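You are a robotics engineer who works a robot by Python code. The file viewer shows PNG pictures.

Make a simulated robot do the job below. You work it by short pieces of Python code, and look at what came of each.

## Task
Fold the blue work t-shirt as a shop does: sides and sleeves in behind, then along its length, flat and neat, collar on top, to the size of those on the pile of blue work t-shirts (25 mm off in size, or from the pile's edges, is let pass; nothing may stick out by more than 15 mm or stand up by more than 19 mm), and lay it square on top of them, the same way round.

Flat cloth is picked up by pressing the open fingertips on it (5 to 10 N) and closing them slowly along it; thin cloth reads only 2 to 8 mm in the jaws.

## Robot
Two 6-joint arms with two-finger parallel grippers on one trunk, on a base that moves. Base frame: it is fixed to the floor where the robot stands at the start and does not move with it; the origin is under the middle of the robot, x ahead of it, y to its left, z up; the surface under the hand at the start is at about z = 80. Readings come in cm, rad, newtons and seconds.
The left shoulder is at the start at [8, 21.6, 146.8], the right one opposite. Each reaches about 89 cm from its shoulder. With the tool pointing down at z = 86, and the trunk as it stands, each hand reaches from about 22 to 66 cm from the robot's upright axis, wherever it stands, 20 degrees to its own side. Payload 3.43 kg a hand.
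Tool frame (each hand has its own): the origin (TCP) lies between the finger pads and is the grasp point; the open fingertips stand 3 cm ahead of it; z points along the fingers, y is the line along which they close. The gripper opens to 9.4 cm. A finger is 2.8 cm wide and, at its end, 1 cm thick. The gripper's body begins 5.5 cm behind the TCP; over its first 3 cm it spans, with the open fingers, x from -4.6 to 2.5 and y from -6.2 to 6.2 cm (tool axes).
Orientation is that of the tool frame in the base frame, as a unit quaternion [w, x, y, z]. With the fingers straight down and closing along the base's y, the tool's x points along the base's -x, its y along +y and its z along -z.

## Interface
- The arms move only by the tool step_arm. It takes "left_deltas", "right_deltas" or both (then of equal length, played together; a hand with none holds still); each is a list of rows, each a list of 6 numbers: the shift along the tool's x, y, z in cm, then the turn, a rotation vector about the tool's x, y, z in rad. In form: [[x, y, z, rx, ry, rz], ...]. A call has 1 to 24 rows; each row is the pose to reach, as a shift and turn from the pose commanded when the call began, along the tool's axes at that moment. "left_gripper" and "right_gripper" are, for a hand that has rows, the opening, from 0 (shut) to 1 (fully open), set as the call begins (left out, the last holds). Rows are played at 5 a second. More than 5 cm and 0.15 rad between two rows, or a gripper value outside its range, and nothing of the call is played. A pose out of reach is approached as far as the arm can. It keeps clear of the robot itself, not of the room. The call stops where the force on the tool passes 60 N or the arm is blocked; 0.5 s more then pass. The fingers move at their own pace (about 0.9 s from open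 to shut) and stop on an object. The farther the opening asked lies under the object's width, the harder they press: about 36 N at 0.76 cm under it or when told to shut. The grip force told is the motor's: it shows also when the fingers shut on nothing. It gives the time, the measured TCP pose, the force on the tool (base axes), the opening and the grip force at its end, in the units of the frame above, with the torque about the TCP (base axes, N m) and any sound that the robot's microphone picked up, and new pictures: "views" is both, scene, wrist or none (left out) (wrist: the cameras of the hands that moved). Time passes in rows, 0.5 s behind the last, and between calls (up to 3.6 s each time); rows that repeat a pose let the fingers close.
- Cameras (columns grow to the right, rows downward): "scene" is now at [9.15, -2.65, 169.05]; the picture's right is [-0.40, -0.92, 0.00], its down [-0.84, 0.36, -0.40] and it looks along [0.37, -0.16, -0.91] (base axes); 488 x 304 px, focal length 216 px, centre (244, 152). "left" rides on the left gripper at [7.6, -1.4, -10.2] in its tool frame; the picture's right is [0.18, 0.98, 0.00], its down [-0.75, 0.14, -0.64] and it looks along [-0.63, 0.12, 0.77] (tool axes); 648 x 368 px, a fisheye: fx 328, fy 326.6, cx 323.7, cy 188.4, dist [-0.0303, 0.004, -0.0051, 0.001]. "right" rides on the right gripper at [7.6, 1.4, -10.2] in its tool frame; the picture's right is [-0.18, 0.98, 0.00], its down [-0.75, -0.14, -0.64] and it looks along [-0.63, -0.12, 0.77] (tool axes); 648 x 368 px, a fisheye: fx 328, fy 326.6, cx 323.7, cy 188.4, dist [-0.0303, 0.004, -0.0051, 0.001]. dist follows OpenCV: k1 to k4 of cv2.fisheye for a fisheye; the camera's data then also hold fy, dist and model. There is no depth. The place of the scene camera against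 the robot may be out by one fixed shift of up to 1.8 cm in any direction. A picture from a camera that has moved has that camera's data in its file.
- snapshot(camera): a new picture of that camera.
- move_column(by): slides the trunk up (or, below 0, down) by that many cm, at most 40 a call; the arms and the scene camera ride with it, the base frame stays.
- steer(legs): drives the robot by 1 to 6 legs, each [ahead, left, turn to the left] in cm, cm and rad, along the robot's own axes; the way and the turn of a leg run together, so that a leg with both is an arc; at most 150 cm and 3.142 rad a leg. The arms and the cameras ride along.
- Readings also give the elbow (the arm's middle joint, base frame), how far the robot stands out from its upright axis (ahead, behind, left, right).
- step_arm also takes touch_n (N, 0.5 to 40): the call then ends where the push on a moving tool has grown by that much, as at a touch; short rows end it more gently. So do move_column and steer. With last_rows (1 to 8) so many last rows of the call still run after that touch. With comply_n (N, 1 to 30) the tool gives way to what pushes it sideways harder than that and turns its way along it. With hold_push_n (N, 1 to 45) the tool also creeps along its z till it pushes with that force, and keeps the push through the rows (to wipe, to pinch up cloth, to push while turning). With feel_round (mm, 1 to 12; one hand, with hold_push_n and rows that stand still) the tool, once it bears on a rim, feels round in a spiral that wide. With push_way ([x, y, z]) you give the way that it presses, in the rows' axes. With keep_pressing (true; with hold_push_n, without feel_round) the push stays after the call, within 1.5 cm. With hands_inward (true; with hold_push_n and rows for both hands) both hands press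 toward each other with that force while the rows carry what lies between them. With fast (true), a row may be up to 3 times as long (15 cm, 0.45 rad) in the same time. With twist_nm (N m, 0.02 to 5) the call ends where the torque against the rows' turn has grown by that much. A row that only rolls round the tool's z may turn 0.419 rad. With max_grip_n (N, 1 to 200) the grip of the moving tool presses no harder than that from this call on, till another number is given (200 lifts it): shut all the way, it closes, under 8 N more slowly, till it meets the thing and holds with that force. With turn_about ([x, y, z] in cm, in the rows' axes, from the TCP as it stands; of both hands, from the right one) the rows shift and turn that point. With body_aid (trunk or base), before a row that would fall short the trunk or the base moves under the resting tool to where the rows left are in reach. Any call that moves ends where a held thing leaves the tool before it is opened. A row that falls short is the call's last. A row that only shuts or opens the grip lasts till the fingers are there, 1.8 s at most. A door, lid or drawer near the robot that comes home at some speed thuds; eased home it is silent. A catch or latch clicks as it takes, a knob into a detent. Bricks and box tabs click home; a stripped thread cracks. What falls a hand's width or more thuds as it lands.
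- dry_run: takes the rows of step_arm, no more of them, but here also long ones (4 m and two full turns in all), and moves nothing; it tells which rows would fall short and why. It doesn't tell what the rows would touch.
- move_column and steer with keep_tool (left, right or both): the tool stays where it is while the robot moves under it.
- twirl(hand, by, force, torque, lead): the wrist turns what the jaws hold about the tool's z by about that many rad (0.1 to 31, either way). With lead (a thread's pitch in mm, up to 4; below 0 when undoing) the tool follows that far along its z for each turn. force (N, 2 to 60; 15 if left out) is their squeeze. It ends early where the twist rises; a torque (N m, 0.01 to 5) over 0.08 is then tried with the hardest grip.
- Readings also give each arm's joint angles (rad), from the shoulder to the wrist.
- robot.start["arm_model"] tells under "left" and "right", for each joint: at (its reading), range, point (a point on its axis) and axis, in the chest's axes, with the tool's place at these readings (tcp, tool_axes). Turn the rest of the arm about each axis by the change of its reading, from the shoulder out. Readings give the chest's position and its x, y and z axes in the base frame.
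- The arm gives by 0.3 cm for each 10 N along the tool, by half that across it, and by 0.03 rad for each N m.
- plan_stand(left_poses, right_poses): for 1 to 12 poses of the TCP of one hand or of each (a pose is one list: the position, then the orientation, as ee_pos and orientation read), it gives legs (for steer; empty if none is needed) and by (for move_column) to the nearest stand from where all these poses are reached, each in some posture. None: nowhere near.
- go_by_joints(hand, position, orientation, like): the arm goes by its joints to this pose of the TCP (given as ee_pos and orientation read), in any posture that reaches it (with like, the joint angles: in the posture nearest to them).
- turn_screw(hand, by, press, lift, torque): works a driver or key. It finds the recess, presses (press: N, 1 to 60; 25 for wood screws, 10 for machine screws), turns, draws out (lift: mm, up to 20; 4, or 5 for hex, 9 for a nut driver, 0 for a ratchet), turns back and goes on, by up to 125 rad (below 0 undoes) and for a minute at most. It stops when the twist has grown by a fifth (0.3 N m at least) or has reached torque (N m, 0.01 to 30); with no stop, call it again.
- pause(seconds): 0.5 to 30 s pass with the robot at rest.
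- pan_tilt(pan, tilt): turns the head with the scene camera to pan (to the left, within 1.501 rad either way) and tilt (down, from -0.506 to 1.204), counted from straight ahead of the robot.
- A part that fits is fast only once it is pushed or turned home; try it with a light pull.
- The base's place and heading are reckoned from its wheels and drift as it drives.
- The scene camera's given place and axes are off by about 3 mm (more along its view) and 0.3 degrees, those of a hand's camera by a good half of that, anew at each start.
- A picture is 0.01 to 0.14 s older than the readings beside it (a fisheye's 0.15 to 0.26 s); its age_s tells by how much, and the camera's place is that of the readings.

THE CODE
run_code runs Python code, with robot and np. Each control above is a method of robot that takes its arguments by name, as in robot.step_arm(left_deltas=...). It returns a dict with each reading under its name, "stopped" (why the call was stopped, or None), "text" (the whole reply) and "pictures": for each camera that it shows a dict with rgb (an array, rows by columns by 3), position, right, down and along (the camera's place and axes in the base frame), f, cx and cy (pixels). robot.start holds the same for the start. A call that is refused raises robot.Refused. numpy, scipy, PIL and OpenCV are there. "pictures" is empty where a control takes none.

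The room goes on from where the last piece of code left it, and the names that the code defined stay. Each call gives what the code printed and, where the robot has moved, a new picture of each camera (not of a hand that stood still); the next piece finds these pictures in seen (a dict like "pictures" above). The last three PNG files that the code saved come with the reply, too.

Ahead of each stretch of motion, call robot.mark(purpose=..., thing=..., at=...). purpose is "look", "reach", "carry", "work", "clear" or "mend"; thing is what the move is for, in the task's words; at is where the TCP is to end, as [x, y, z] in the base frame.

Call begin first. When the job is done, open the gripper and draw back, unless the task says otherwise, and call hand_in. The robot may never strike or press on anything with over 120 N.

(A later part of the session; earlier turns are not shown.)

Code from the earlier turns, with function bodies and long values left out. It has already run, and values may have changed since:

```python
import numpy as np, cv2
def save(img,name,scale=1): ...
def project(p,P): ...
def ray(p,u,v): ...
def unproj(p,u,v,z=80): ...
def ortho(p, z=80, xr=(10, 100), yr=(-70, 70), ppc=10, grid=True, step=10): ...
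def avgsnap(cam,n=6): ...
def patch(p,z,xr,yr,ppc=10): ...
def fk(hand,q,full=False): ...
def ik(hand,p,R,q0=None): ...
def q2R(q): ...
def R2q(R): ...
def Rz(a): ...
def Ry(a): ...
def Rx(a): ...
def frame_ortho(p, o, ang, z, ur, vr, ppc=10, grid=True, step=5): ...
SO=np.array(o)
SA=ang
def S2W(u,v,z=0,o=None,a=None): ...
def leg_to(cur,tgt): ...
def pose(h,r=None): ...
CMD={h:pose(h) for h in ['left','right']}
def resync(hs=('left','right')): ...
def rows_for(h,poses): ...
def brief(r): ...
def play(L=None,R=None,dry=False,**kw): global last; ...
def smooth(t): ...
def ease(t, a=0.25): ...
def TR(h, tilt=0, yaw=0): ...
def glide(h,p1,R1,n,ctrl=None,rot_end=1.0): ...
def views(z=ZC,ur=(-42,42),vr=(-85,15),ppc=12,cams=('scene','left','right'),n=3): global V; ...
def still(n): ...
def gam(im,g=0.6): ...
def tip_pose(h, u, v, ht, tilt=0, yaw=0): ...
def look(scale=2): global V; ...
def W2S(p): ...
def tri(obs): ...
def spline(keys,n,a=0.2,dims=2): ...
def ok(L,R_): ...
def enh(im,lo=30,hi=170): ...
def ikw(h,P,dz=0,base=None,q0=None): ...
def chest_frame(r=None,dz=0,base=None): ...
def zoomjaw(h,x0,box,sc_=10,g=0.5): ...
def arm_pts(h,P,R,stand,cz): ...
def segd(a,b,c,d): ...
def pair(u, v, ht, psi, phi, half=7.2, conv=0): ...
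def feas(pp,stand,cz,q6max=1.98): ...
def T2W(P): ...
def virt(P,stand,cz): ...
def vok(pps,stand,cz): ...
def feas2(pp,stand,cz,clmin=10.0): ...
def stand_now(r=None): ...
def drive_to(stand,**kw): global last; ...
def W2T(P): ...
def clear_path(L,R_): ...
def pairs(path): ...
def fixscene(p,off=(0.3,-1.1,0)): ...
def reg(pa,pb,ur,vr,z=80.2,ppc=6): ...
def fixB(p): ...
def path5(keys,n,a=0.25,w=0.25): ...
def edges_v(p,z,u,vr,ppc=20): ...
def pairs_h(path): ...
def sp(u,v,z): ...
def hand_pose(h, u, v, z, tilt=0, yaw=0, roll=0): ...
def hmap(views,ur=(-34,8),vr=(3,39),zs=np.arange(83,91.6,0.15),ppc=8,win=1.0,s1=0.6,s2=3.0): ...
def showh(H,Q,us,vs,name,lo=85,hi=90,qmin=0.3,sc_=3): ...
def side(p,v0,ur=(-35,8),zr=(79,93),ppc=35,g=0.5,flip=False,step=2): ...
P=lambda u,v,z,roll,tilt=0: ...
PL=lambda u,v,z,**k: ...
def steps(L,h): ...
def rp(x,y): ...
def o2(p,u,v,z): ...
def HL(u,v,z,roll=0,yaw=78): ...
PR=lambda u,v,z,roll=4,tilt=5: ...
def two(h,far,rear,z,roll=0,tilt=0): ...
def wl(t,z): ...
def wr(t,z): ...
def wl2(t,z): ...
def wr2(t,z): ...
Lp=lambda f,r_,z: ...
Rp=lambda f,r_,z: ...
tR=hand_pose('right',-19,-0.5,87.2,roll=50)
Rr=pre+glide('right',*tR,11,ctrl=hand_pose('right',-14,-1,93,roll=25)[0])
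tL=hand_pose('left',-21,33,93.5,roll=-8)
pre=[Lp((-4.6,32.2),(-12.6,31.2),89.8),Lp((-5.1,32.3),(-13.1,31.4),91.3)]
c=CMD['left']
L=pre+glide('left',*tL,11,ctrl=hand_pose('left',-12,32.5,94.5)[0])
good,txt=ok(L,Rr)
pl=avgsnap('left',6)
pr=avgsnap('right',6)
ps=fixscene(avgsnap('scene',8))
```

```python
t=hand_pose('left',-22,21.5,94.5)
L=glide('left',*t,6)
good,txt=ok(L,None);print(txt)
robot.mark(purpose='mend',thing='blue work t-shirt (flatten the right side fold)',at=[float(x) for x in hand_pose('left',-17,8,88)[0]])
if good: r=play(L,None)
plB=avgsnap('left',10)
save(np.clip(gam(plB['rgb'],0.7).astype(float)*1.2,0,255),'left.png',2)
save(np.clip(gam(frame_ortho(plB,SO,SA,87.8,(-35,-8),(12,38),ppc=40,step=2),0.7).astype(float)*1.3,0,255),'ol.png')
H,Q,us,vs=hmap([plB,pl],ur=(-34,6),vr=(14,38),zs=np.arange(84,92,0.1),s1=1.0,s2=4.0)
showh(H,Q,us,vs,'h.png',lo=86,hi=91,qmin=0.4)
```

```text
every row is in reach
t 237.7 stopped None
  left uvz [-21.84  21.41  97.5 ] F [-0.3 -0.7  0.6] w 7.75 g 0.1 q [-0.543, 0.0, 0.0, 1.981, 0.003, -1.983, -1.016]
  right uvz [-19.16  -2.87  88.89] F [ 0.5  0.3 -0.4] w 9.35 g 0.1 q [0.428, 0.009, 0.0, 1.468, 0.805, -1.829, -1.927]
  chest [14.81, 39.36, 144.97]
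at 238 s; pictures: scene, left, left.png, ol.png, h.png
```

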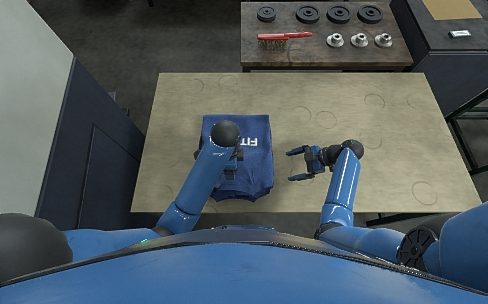

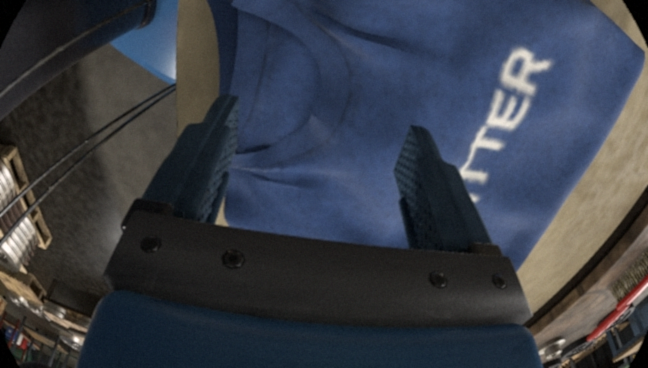

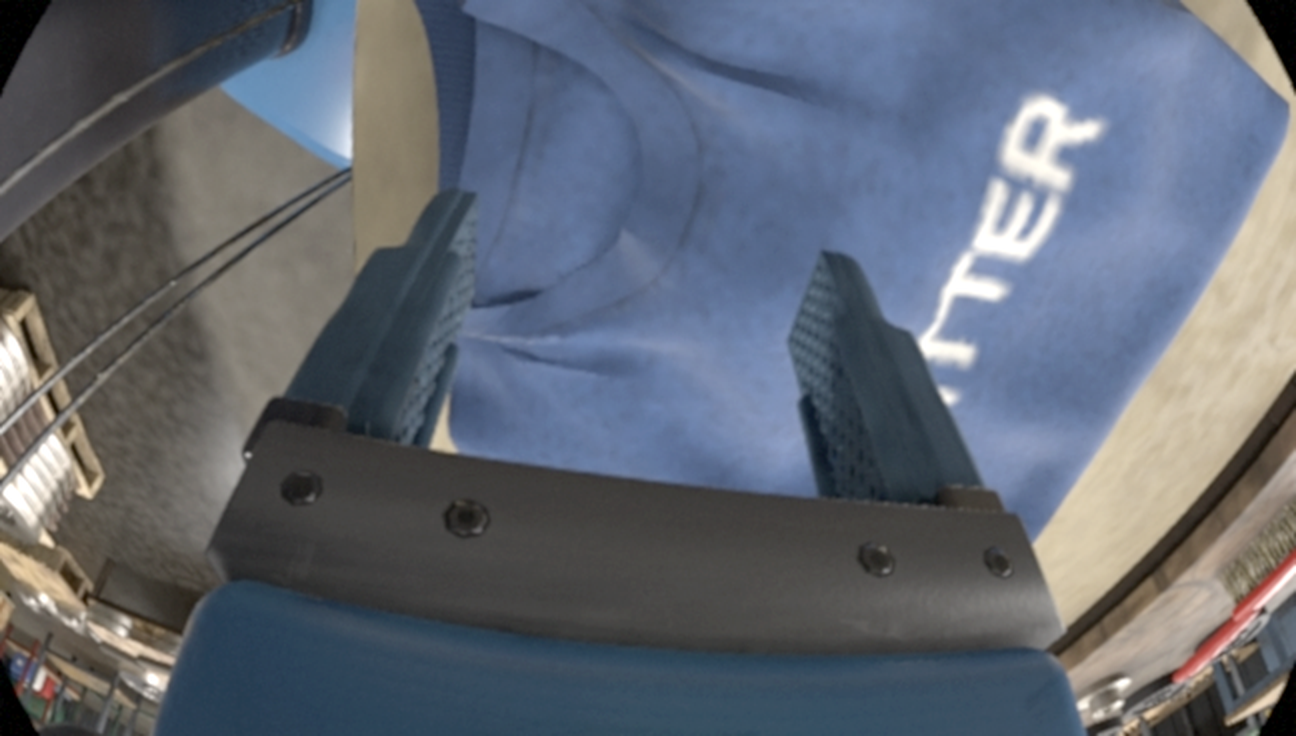

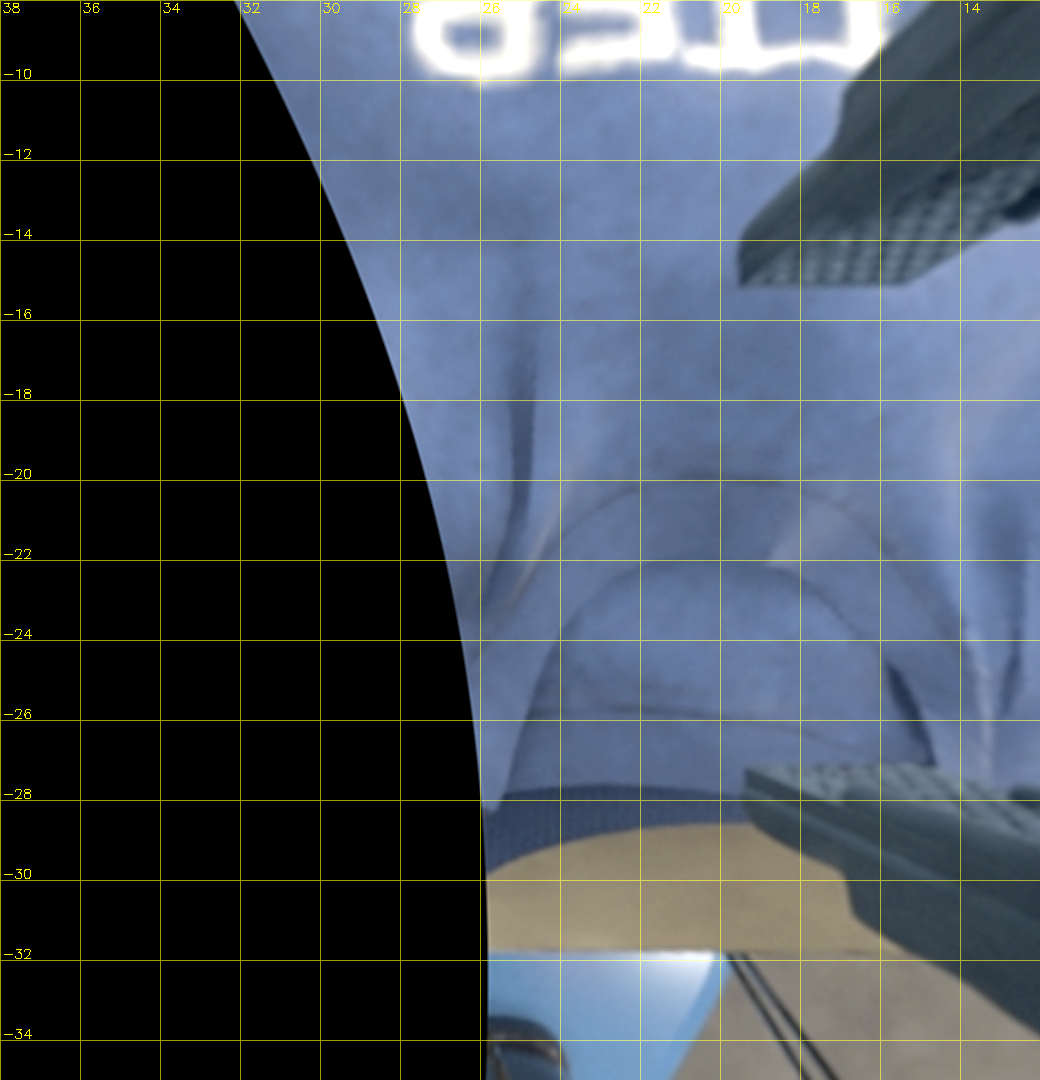

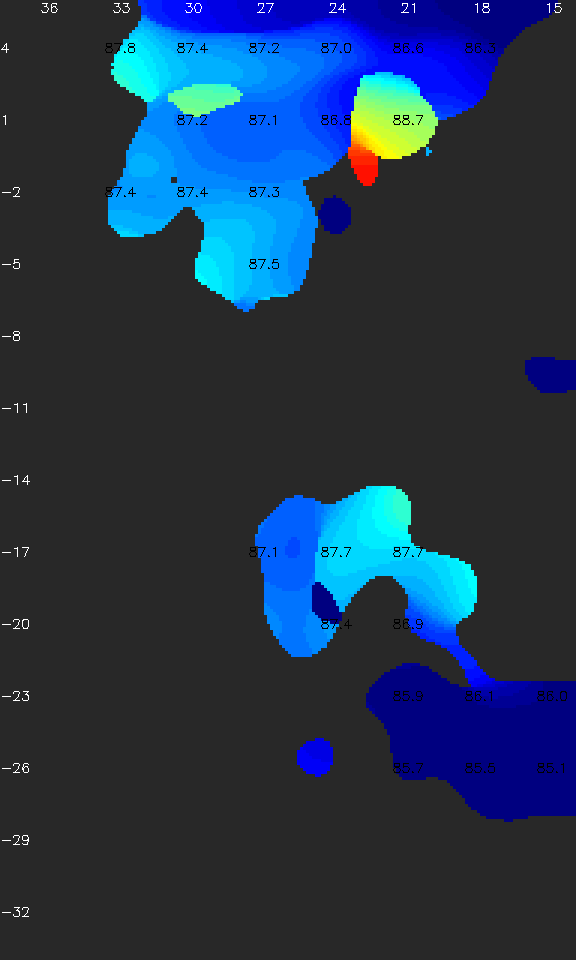

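```python
HP=lambda u,v,z,**k:hand_pose('left',u,v,z,**k)
L=glide('left',*HP(-16.3,7.4,90.6),7,ctrl=HP(-17,9,94.5)[0])+[HP(-16.3,7.3,89.4),HP(-16.3,7.3,88.4),HP(-16.3,7.3,87.8),HP(-16.3,7.3,87.7)]
good,txt=ok(L,None);print(txt)
if good: r=play(L,None,left_gripper=0.55)
s1=side(avgsnap('right',4),6.3,zr=(83,93))
L=[HP(-16.3,7.7,87.7),HP(-16.3,8.3,87.7),HP(-16.3,8.6,87.8),HP(-16.3,8.8,88.6),HP(-16.3,9.0,90.0),HP(-16.3,9.2,91.5)]
if good: r=play(L,None)
pr=avgsnap('right',5)
save(np.vstack([s1,side(pr,6.3,zr=(83,93)),side(pr,30,zr=(83,93))]),'side.png')
pl=avgsnap('left',5)
save(np.clip(gam(pl['rgb'],0.7).astype(float)*1.2,0,255),'left.png',2)
```

```text
every row is in reach
t 240.1 stopped None
  left uvz [-16.11   7.3   90.7 ] F [ 0.1 -0.7  3. ] w 5.22 g 0.0 q [-0.733, 0.339, 0.0, 1.323, 0.009, -1.663, -0.826]
  right uvz [-19.17  -2.86  88.9 ] F [-1.4  0.1  1.6] w 9.35 g 0.0 q [0.428, 0.009, 0.0, 1.468, 0.805, -1.829, -1.927]
  chest [14.8, 39.39, 144.98]
t 241.7 stopped None
  left uvz [-16.18   9.22  94.47] F [0.7 0.  0. ] w 5.22 g 0.1 q [-0.703, 0.304, 0.0, 1.492, 0.009, -1.798, -0.855]
  right uvz [-19.16  -2.85  88.9 ] F [-1.3  0.1  1.7] w 9.35 g 0.0 q [0.428, 0.009, 0.0, 1.468, 0.806, -1.829, -1.927]
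  chest [14.8, 39.39, 144.97]
at 242 s; pictures: scene, left, side.png, left.png
```

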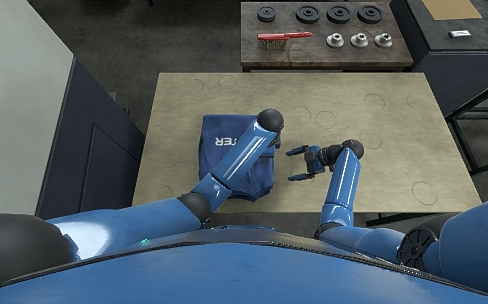

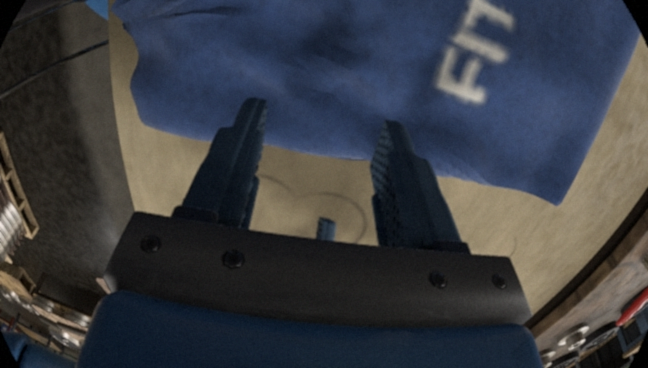

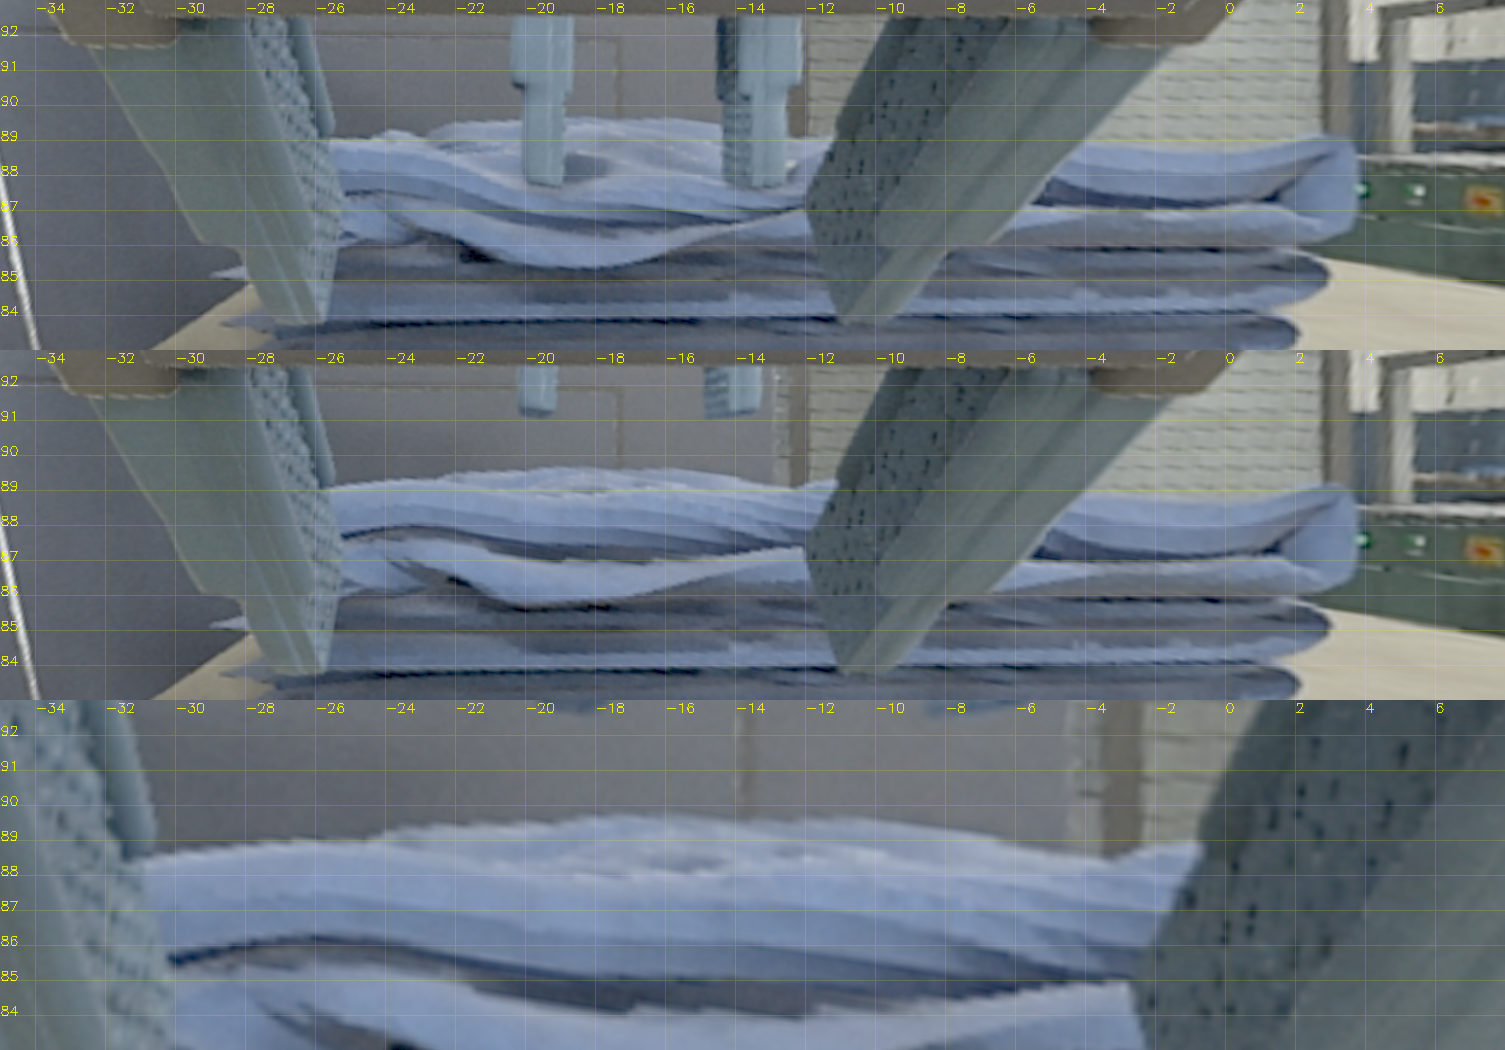

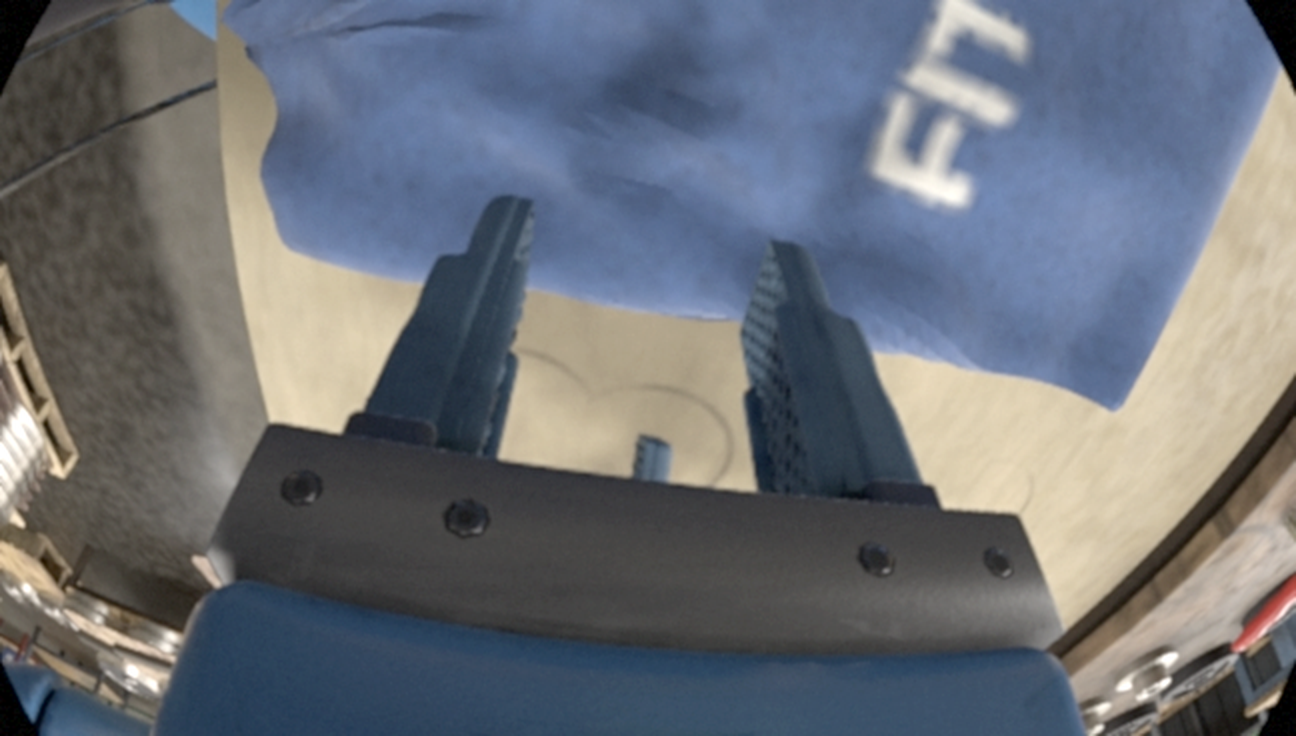

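```python
L=glide('left',*HP(-14.7,29.9,91.0),9,ctrl=HP(-15.5,20,94.0)[0])+[HP(-14.7,30.0,89.6),HP(-14.7,30.0,88.6),HP(-14.7,30.0,88.1),HP(-14.7,30.0,88.0)]
good,txt=ok(L,None);print(txt,steps(L,'left'))
robot.mark(purpose='mend',thing='blue work t-shirt (flatten the left pleat)',at=[float(x) for x in HP(-14.7,31,88)[0]])
if good: r=play(L,None)
s1=side(avgsnap('right',4),30,zr=(85,93));pa=avgsnap('left',4)
L=[HP(-14.7,30.4,88.0),HP(-14.7,30.9,88.0),HP(-14.7,31.3,88.0)]
if good: r=play(L,None)
pr=avgsnap('right',5);pl=avgsnap('left',5)
save(np.vstack([s1,side(pr,30,zr=(85,93))]),'side.png')
save(np.clip(gam(np.vstack([pa['rgb'][:250],pl['rgb'][:250]]),0.7).astype(float)*1.2,0,255),'left.png',2)
```

```text
every row is in reach (np.float64(3.14), np.float64(0.0))
t 244.6 stopped None
  left uvz [-14.68  30.06  90.97] F [ 1.8 -0.3  1.8] w 5.22 g 0.0 q [-0.243, 0.059, 0.0, 1.703, 0.007, -1.77, -1.318]
  right uvz [-19.17  -2.85  88.9 ] F [-1.4  0.1  1.6] w 9.35 g 0.2 q [0.428, 0.009, 0.0, 1.468, 0.805, -1.829, -1.927]
  chest [14.8, 39.39, 144.98]
t 245.8 stopped None
  left uvz [-14.64  31.28  90.96] F [-0.8 -1.9  1. ] w 5.12 g 0.1 q [-0.209, 0.052, 0.0, 1.712, 0.007, -1.77, -1.351]
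  right uvz [-19.16  -2.86  88.9 ] F [-1.4  0.1  1.6] w 9.35 g 0.1 q [0.428, 0.009, 0.0, 1.468, 0.806, -1.829, -1.927]
  chest [14.81, 39.39, 144.97]
at 247 s; pictures: scene, left, side.png, left.png
```

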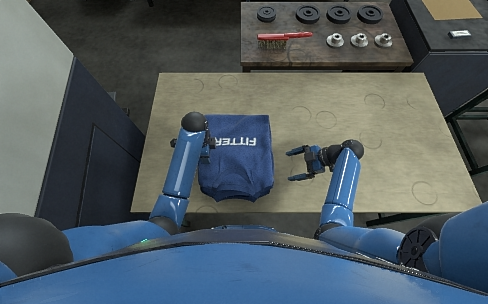

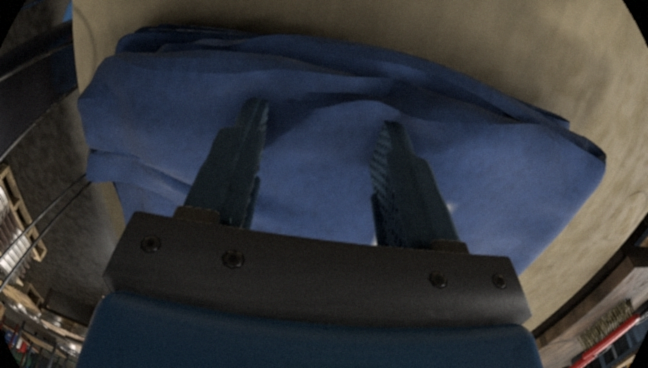

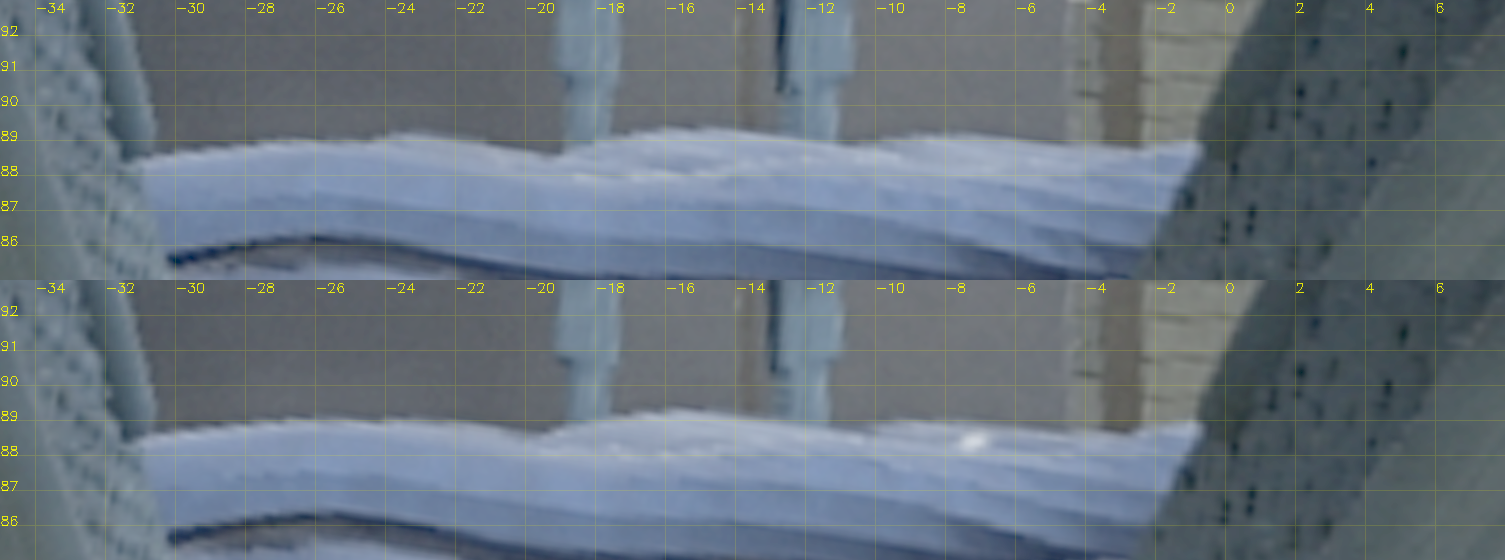

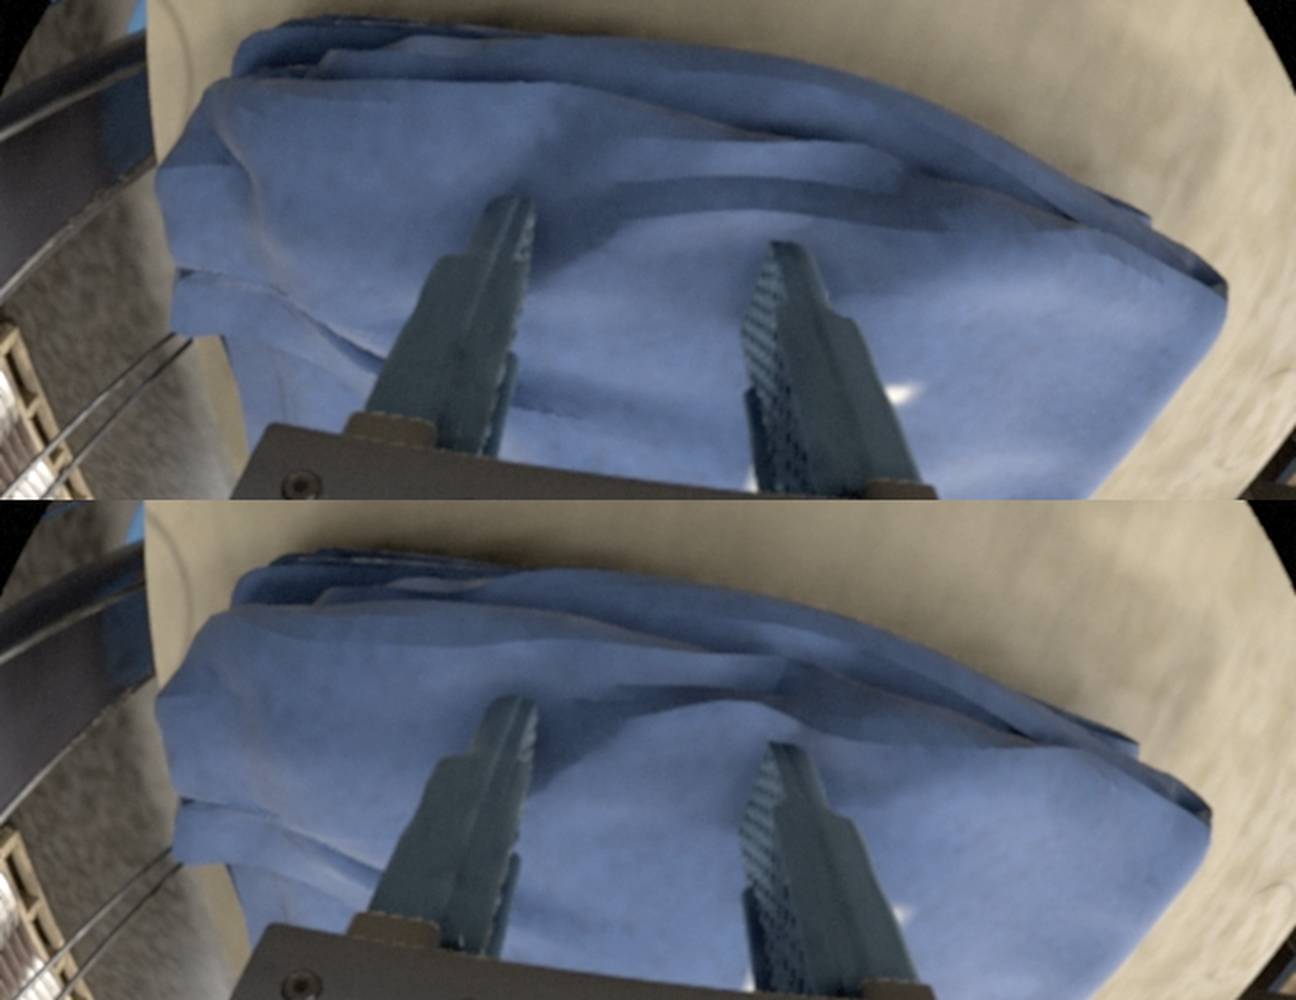

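```python
L=[HP(-14.7,31.4,88.7),HP(-14.8,31.6,90.0),HP(-15.1,32.2,91.6)]
c=CMD['left'];CMD['left']=L[-1]
L+=glide('left',*HP(-20,40.5,92.0,roll=-14),7,ctrl=HP(-16.5,35,94)[0]);CMD['left']=c
good,txt=ok(L,None);print(txt,steps(L,'left'))
robot.mark(purpose='clear',thing='blue work t-shirt',at=[float(x) for x in L[-1][0]])
if good: r=play(L,None)
pr=avgsnap('right',6);pl=avgsnap('left',6);ps=fixscene(avgsnap('scene',12))
save(np.vstack([side(pr,6.3,zr=(83,93)),side(pr,30,zr=(85,93))]),'side.png')
save(np.clip(gam(pl['rgb'],0.7).astype(float)*1.2,0,255),'left.png',2)
save(gam(frame_ortho(ps,SO,SA,87.5,(-35,8),(0,42),ppc=24,step=2),0.7),'os.png')
```

```text
every row is in reach (np.float64(2.26), np.float64(0.047))
t 252.3 stopped None
  left uvz [-19.99  41.22  94.89] F [ 0.6 -1.2  0.4] w 5.12 g 0.1 q [0.223, -0.086, 0.0, 1.969, 0.258, -1.927, -1.7]
  right uvz [-19.15  -2.86  88.89] F [-1.4  0.1  1.5] w 9.35 g 0.1 q [0.428, 0.009, 0.0, 1.468, 0.806, -1.829, -1.927]
  chest [14.83, 39.39, 144.97]
at 252 s; pictures: scene, left, side.png, left.png, os.png
```

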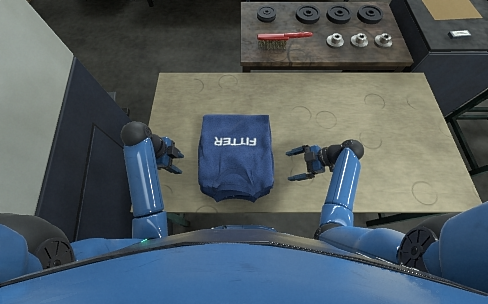

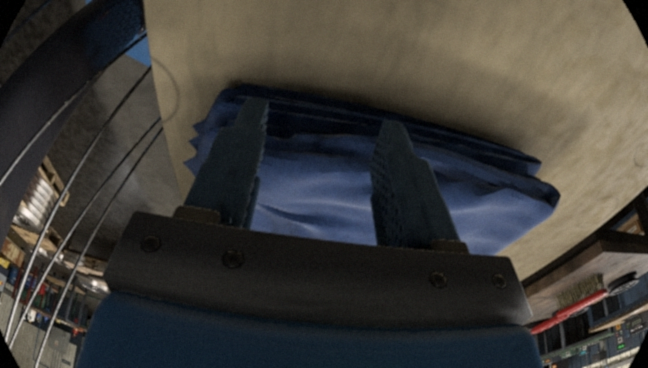

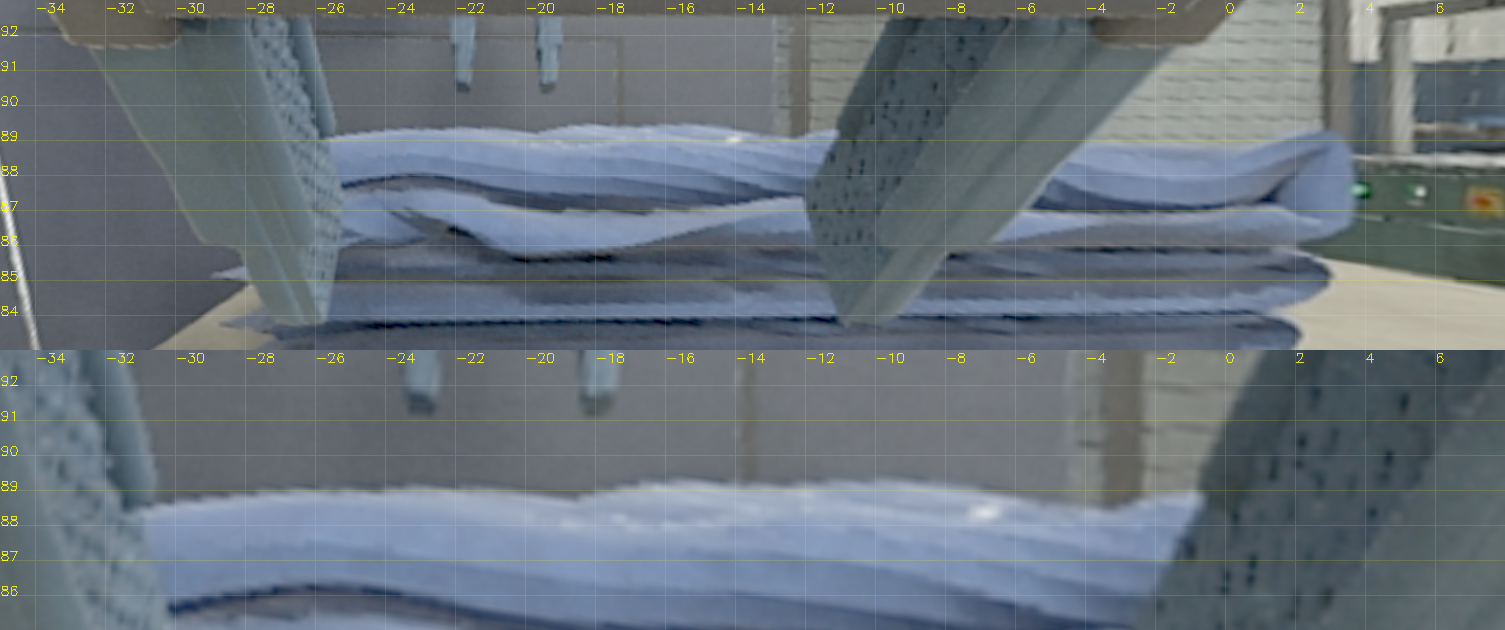

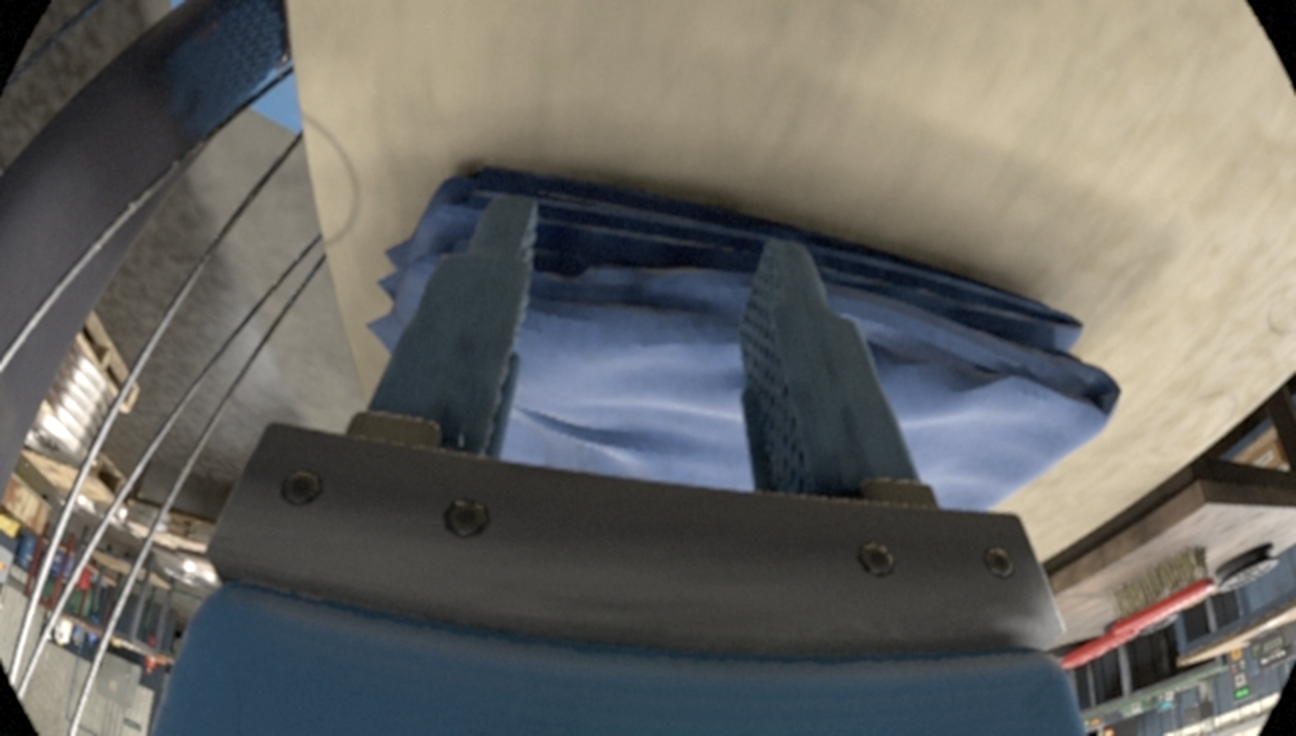

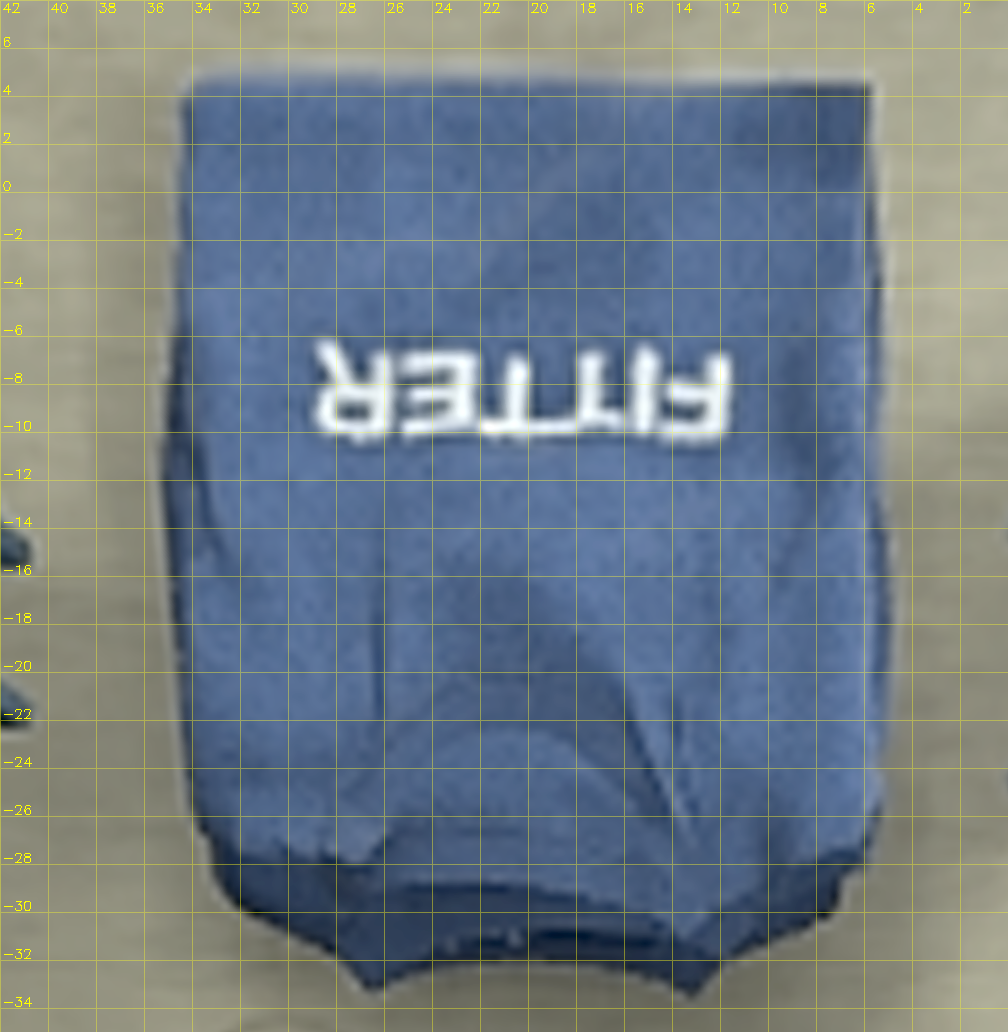

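```python
print(np.round(W2S(np.array(pa['position'])),1),np.round(W2S(np.array(pl['position'])),1),np.round(W2S(np.array(pr['position'])),1))
a=np.clip(gam(frame_ortho(pa,SO,SA,86.3,(-30,6),(29,39),ppc=28,step=1),0.6).astype(float)*1.2,0,255)
b=np.clip(gam(frame_ortho(pl,SO,SA,86.3,(-30,6),(29,42),ppc=28,step=1),0.5).astype(float)*1.3,0,255)
c=gam(frame_ortho(ps,SO,SA,86.3,(-30,6),(29,39),ppc=28,step=1),0.7)
d=gam(frame_ortho(ps,SO,SA,86.3,(-30,6),(1,11),ppc=28,step=1),0.7)
save(np.hstack([a,b,c,d]),'edges.png')
# sub-pixel outline from the scene picture, by colour
def outline(p,z,us=np.arange(-28,4,2.0)):
    out=[]
    for u in us:
        vs=np.arange(0,42,0.05);P=np.array([S2W(u,v,z) for v in vs]);x,y=project(p,P)
        c=cv2.remap(p['rgb'].astype(np.float32),x.astype(np.float32)[None],y.astype(np.float32)[None],cv2.INTER_LINEAR)[0]
        r_=c[:,0]
        res=[]
        for lo,hi,sg in ((2.5,9,1),(31,38.5,-1)):
            m=(vs>lo)&(vs<hi);vv=vs[m][::sg];rr=r_[m][::sg]
            th=(np.median(rr[:15])+np.percentile(rr,25))/2;i=np.argmax(rr<th);res.append(vv[i])
        out.append((u,*res))
    return np.array(out)
print(np.round(outline(ps,86.3),2))
```

```text
[-16.   37.6 101.1] [-21.3  51.1 102.9] [-20.7 -15.6  89.6]
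[[-28.     6.05  33.45]
 [-26.     5.15  34.15]
 [-24.     5.75  34.55]
 [-22.     4.9   34.75]
 [-20.     4.8   34.95]
 [-18.     4.7   35.1 ]
 [-16.     4.8   35.25]
 [-14.     4.85  35.45]
 [-12.     5.3   35.6 ]
 [-10.     5.5   35.7 ]
 [ -8.     5.15  35.45]
 [ -6.     5.1   35.25]
 [ -4.     5.1   35.1 ]
 [ -2.     5.15  35.1 ]
 [  0.     5.4   34.95]
 [  2.     5.6   34.75]]
at 252 s; pictures: edges.png
```

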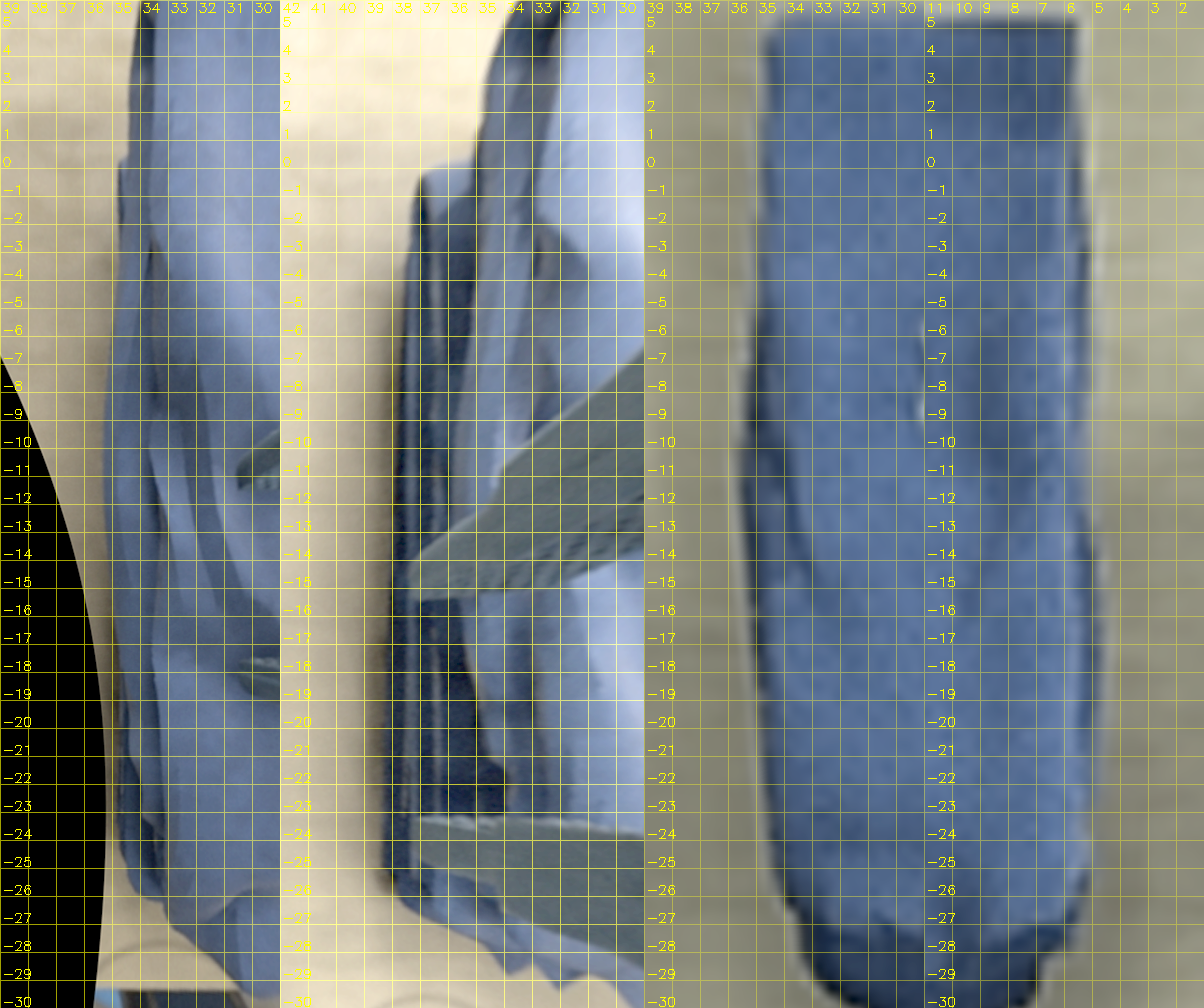

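```python
def corner(h,u,v,z,roll=20):
    s=1 if h=='right' else -1;a=np.radians(roll)
    return hand_pose(h,u,v-s*1.4*np.cos(a),z-1.4*np.sin(a)+(0.25 if h=='right' else 0),roll=s*roll)
sL=corner('left',-10.3,37.3,85.4);sR=corner('right',-17.6,3.2,85.3)
L=glide('left',*sL,8,ctrl=corner('left',-12,40,88)[0]);Rr=glide('right',*sR,8)
good,txt=ok(L,Rr);print(txt,steps(L,'left'),steps(Rr,'right'))
robot.mark(purpose='mend',thing='blue work t-shirt (tuck in the side folds)',at=[float(x) for x in corner('left',-10.3,33.8,86.1)[0]])
if good: r=play(L,Rr,left_gripper=0.5,right_gripper=0.48)
pl=avgsnap('left',4);pr=avgsnap('right',4)
save(np.clip(gam(pl['rgb'],0.65).astype(float)*1.2,0,255),'left.png',2)
save(np.clip(gam(pr['rgb'],0.7).astype(float)*1.15,0,255),'right.png',2)
```

```text
every row is in reach (np.float64(2.54), np.float64(0.017)) (np.float64(0.68), np.float64(0.087))
t 254.3 stopped None
  left uvz [-10.31  39.69  87.65] F [-0.6 -1.   1.8] w 4.72 g 0.1 q [0.182, 0.169, 0.0, 1.426, 0.34, -1.66, -1.728]
  right uvz [-17.71   0.75  87.63] F [-3.1 -1.3  1.6] w 4.85 g 0.0 q [0.07, -0.054, 0.0, 1.688, 0.349, -1.656, -1.611]
  chest [14.81, 39.39, 144.97]
at 254 s; pictures: scene, right, left, left.png, right.png
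```

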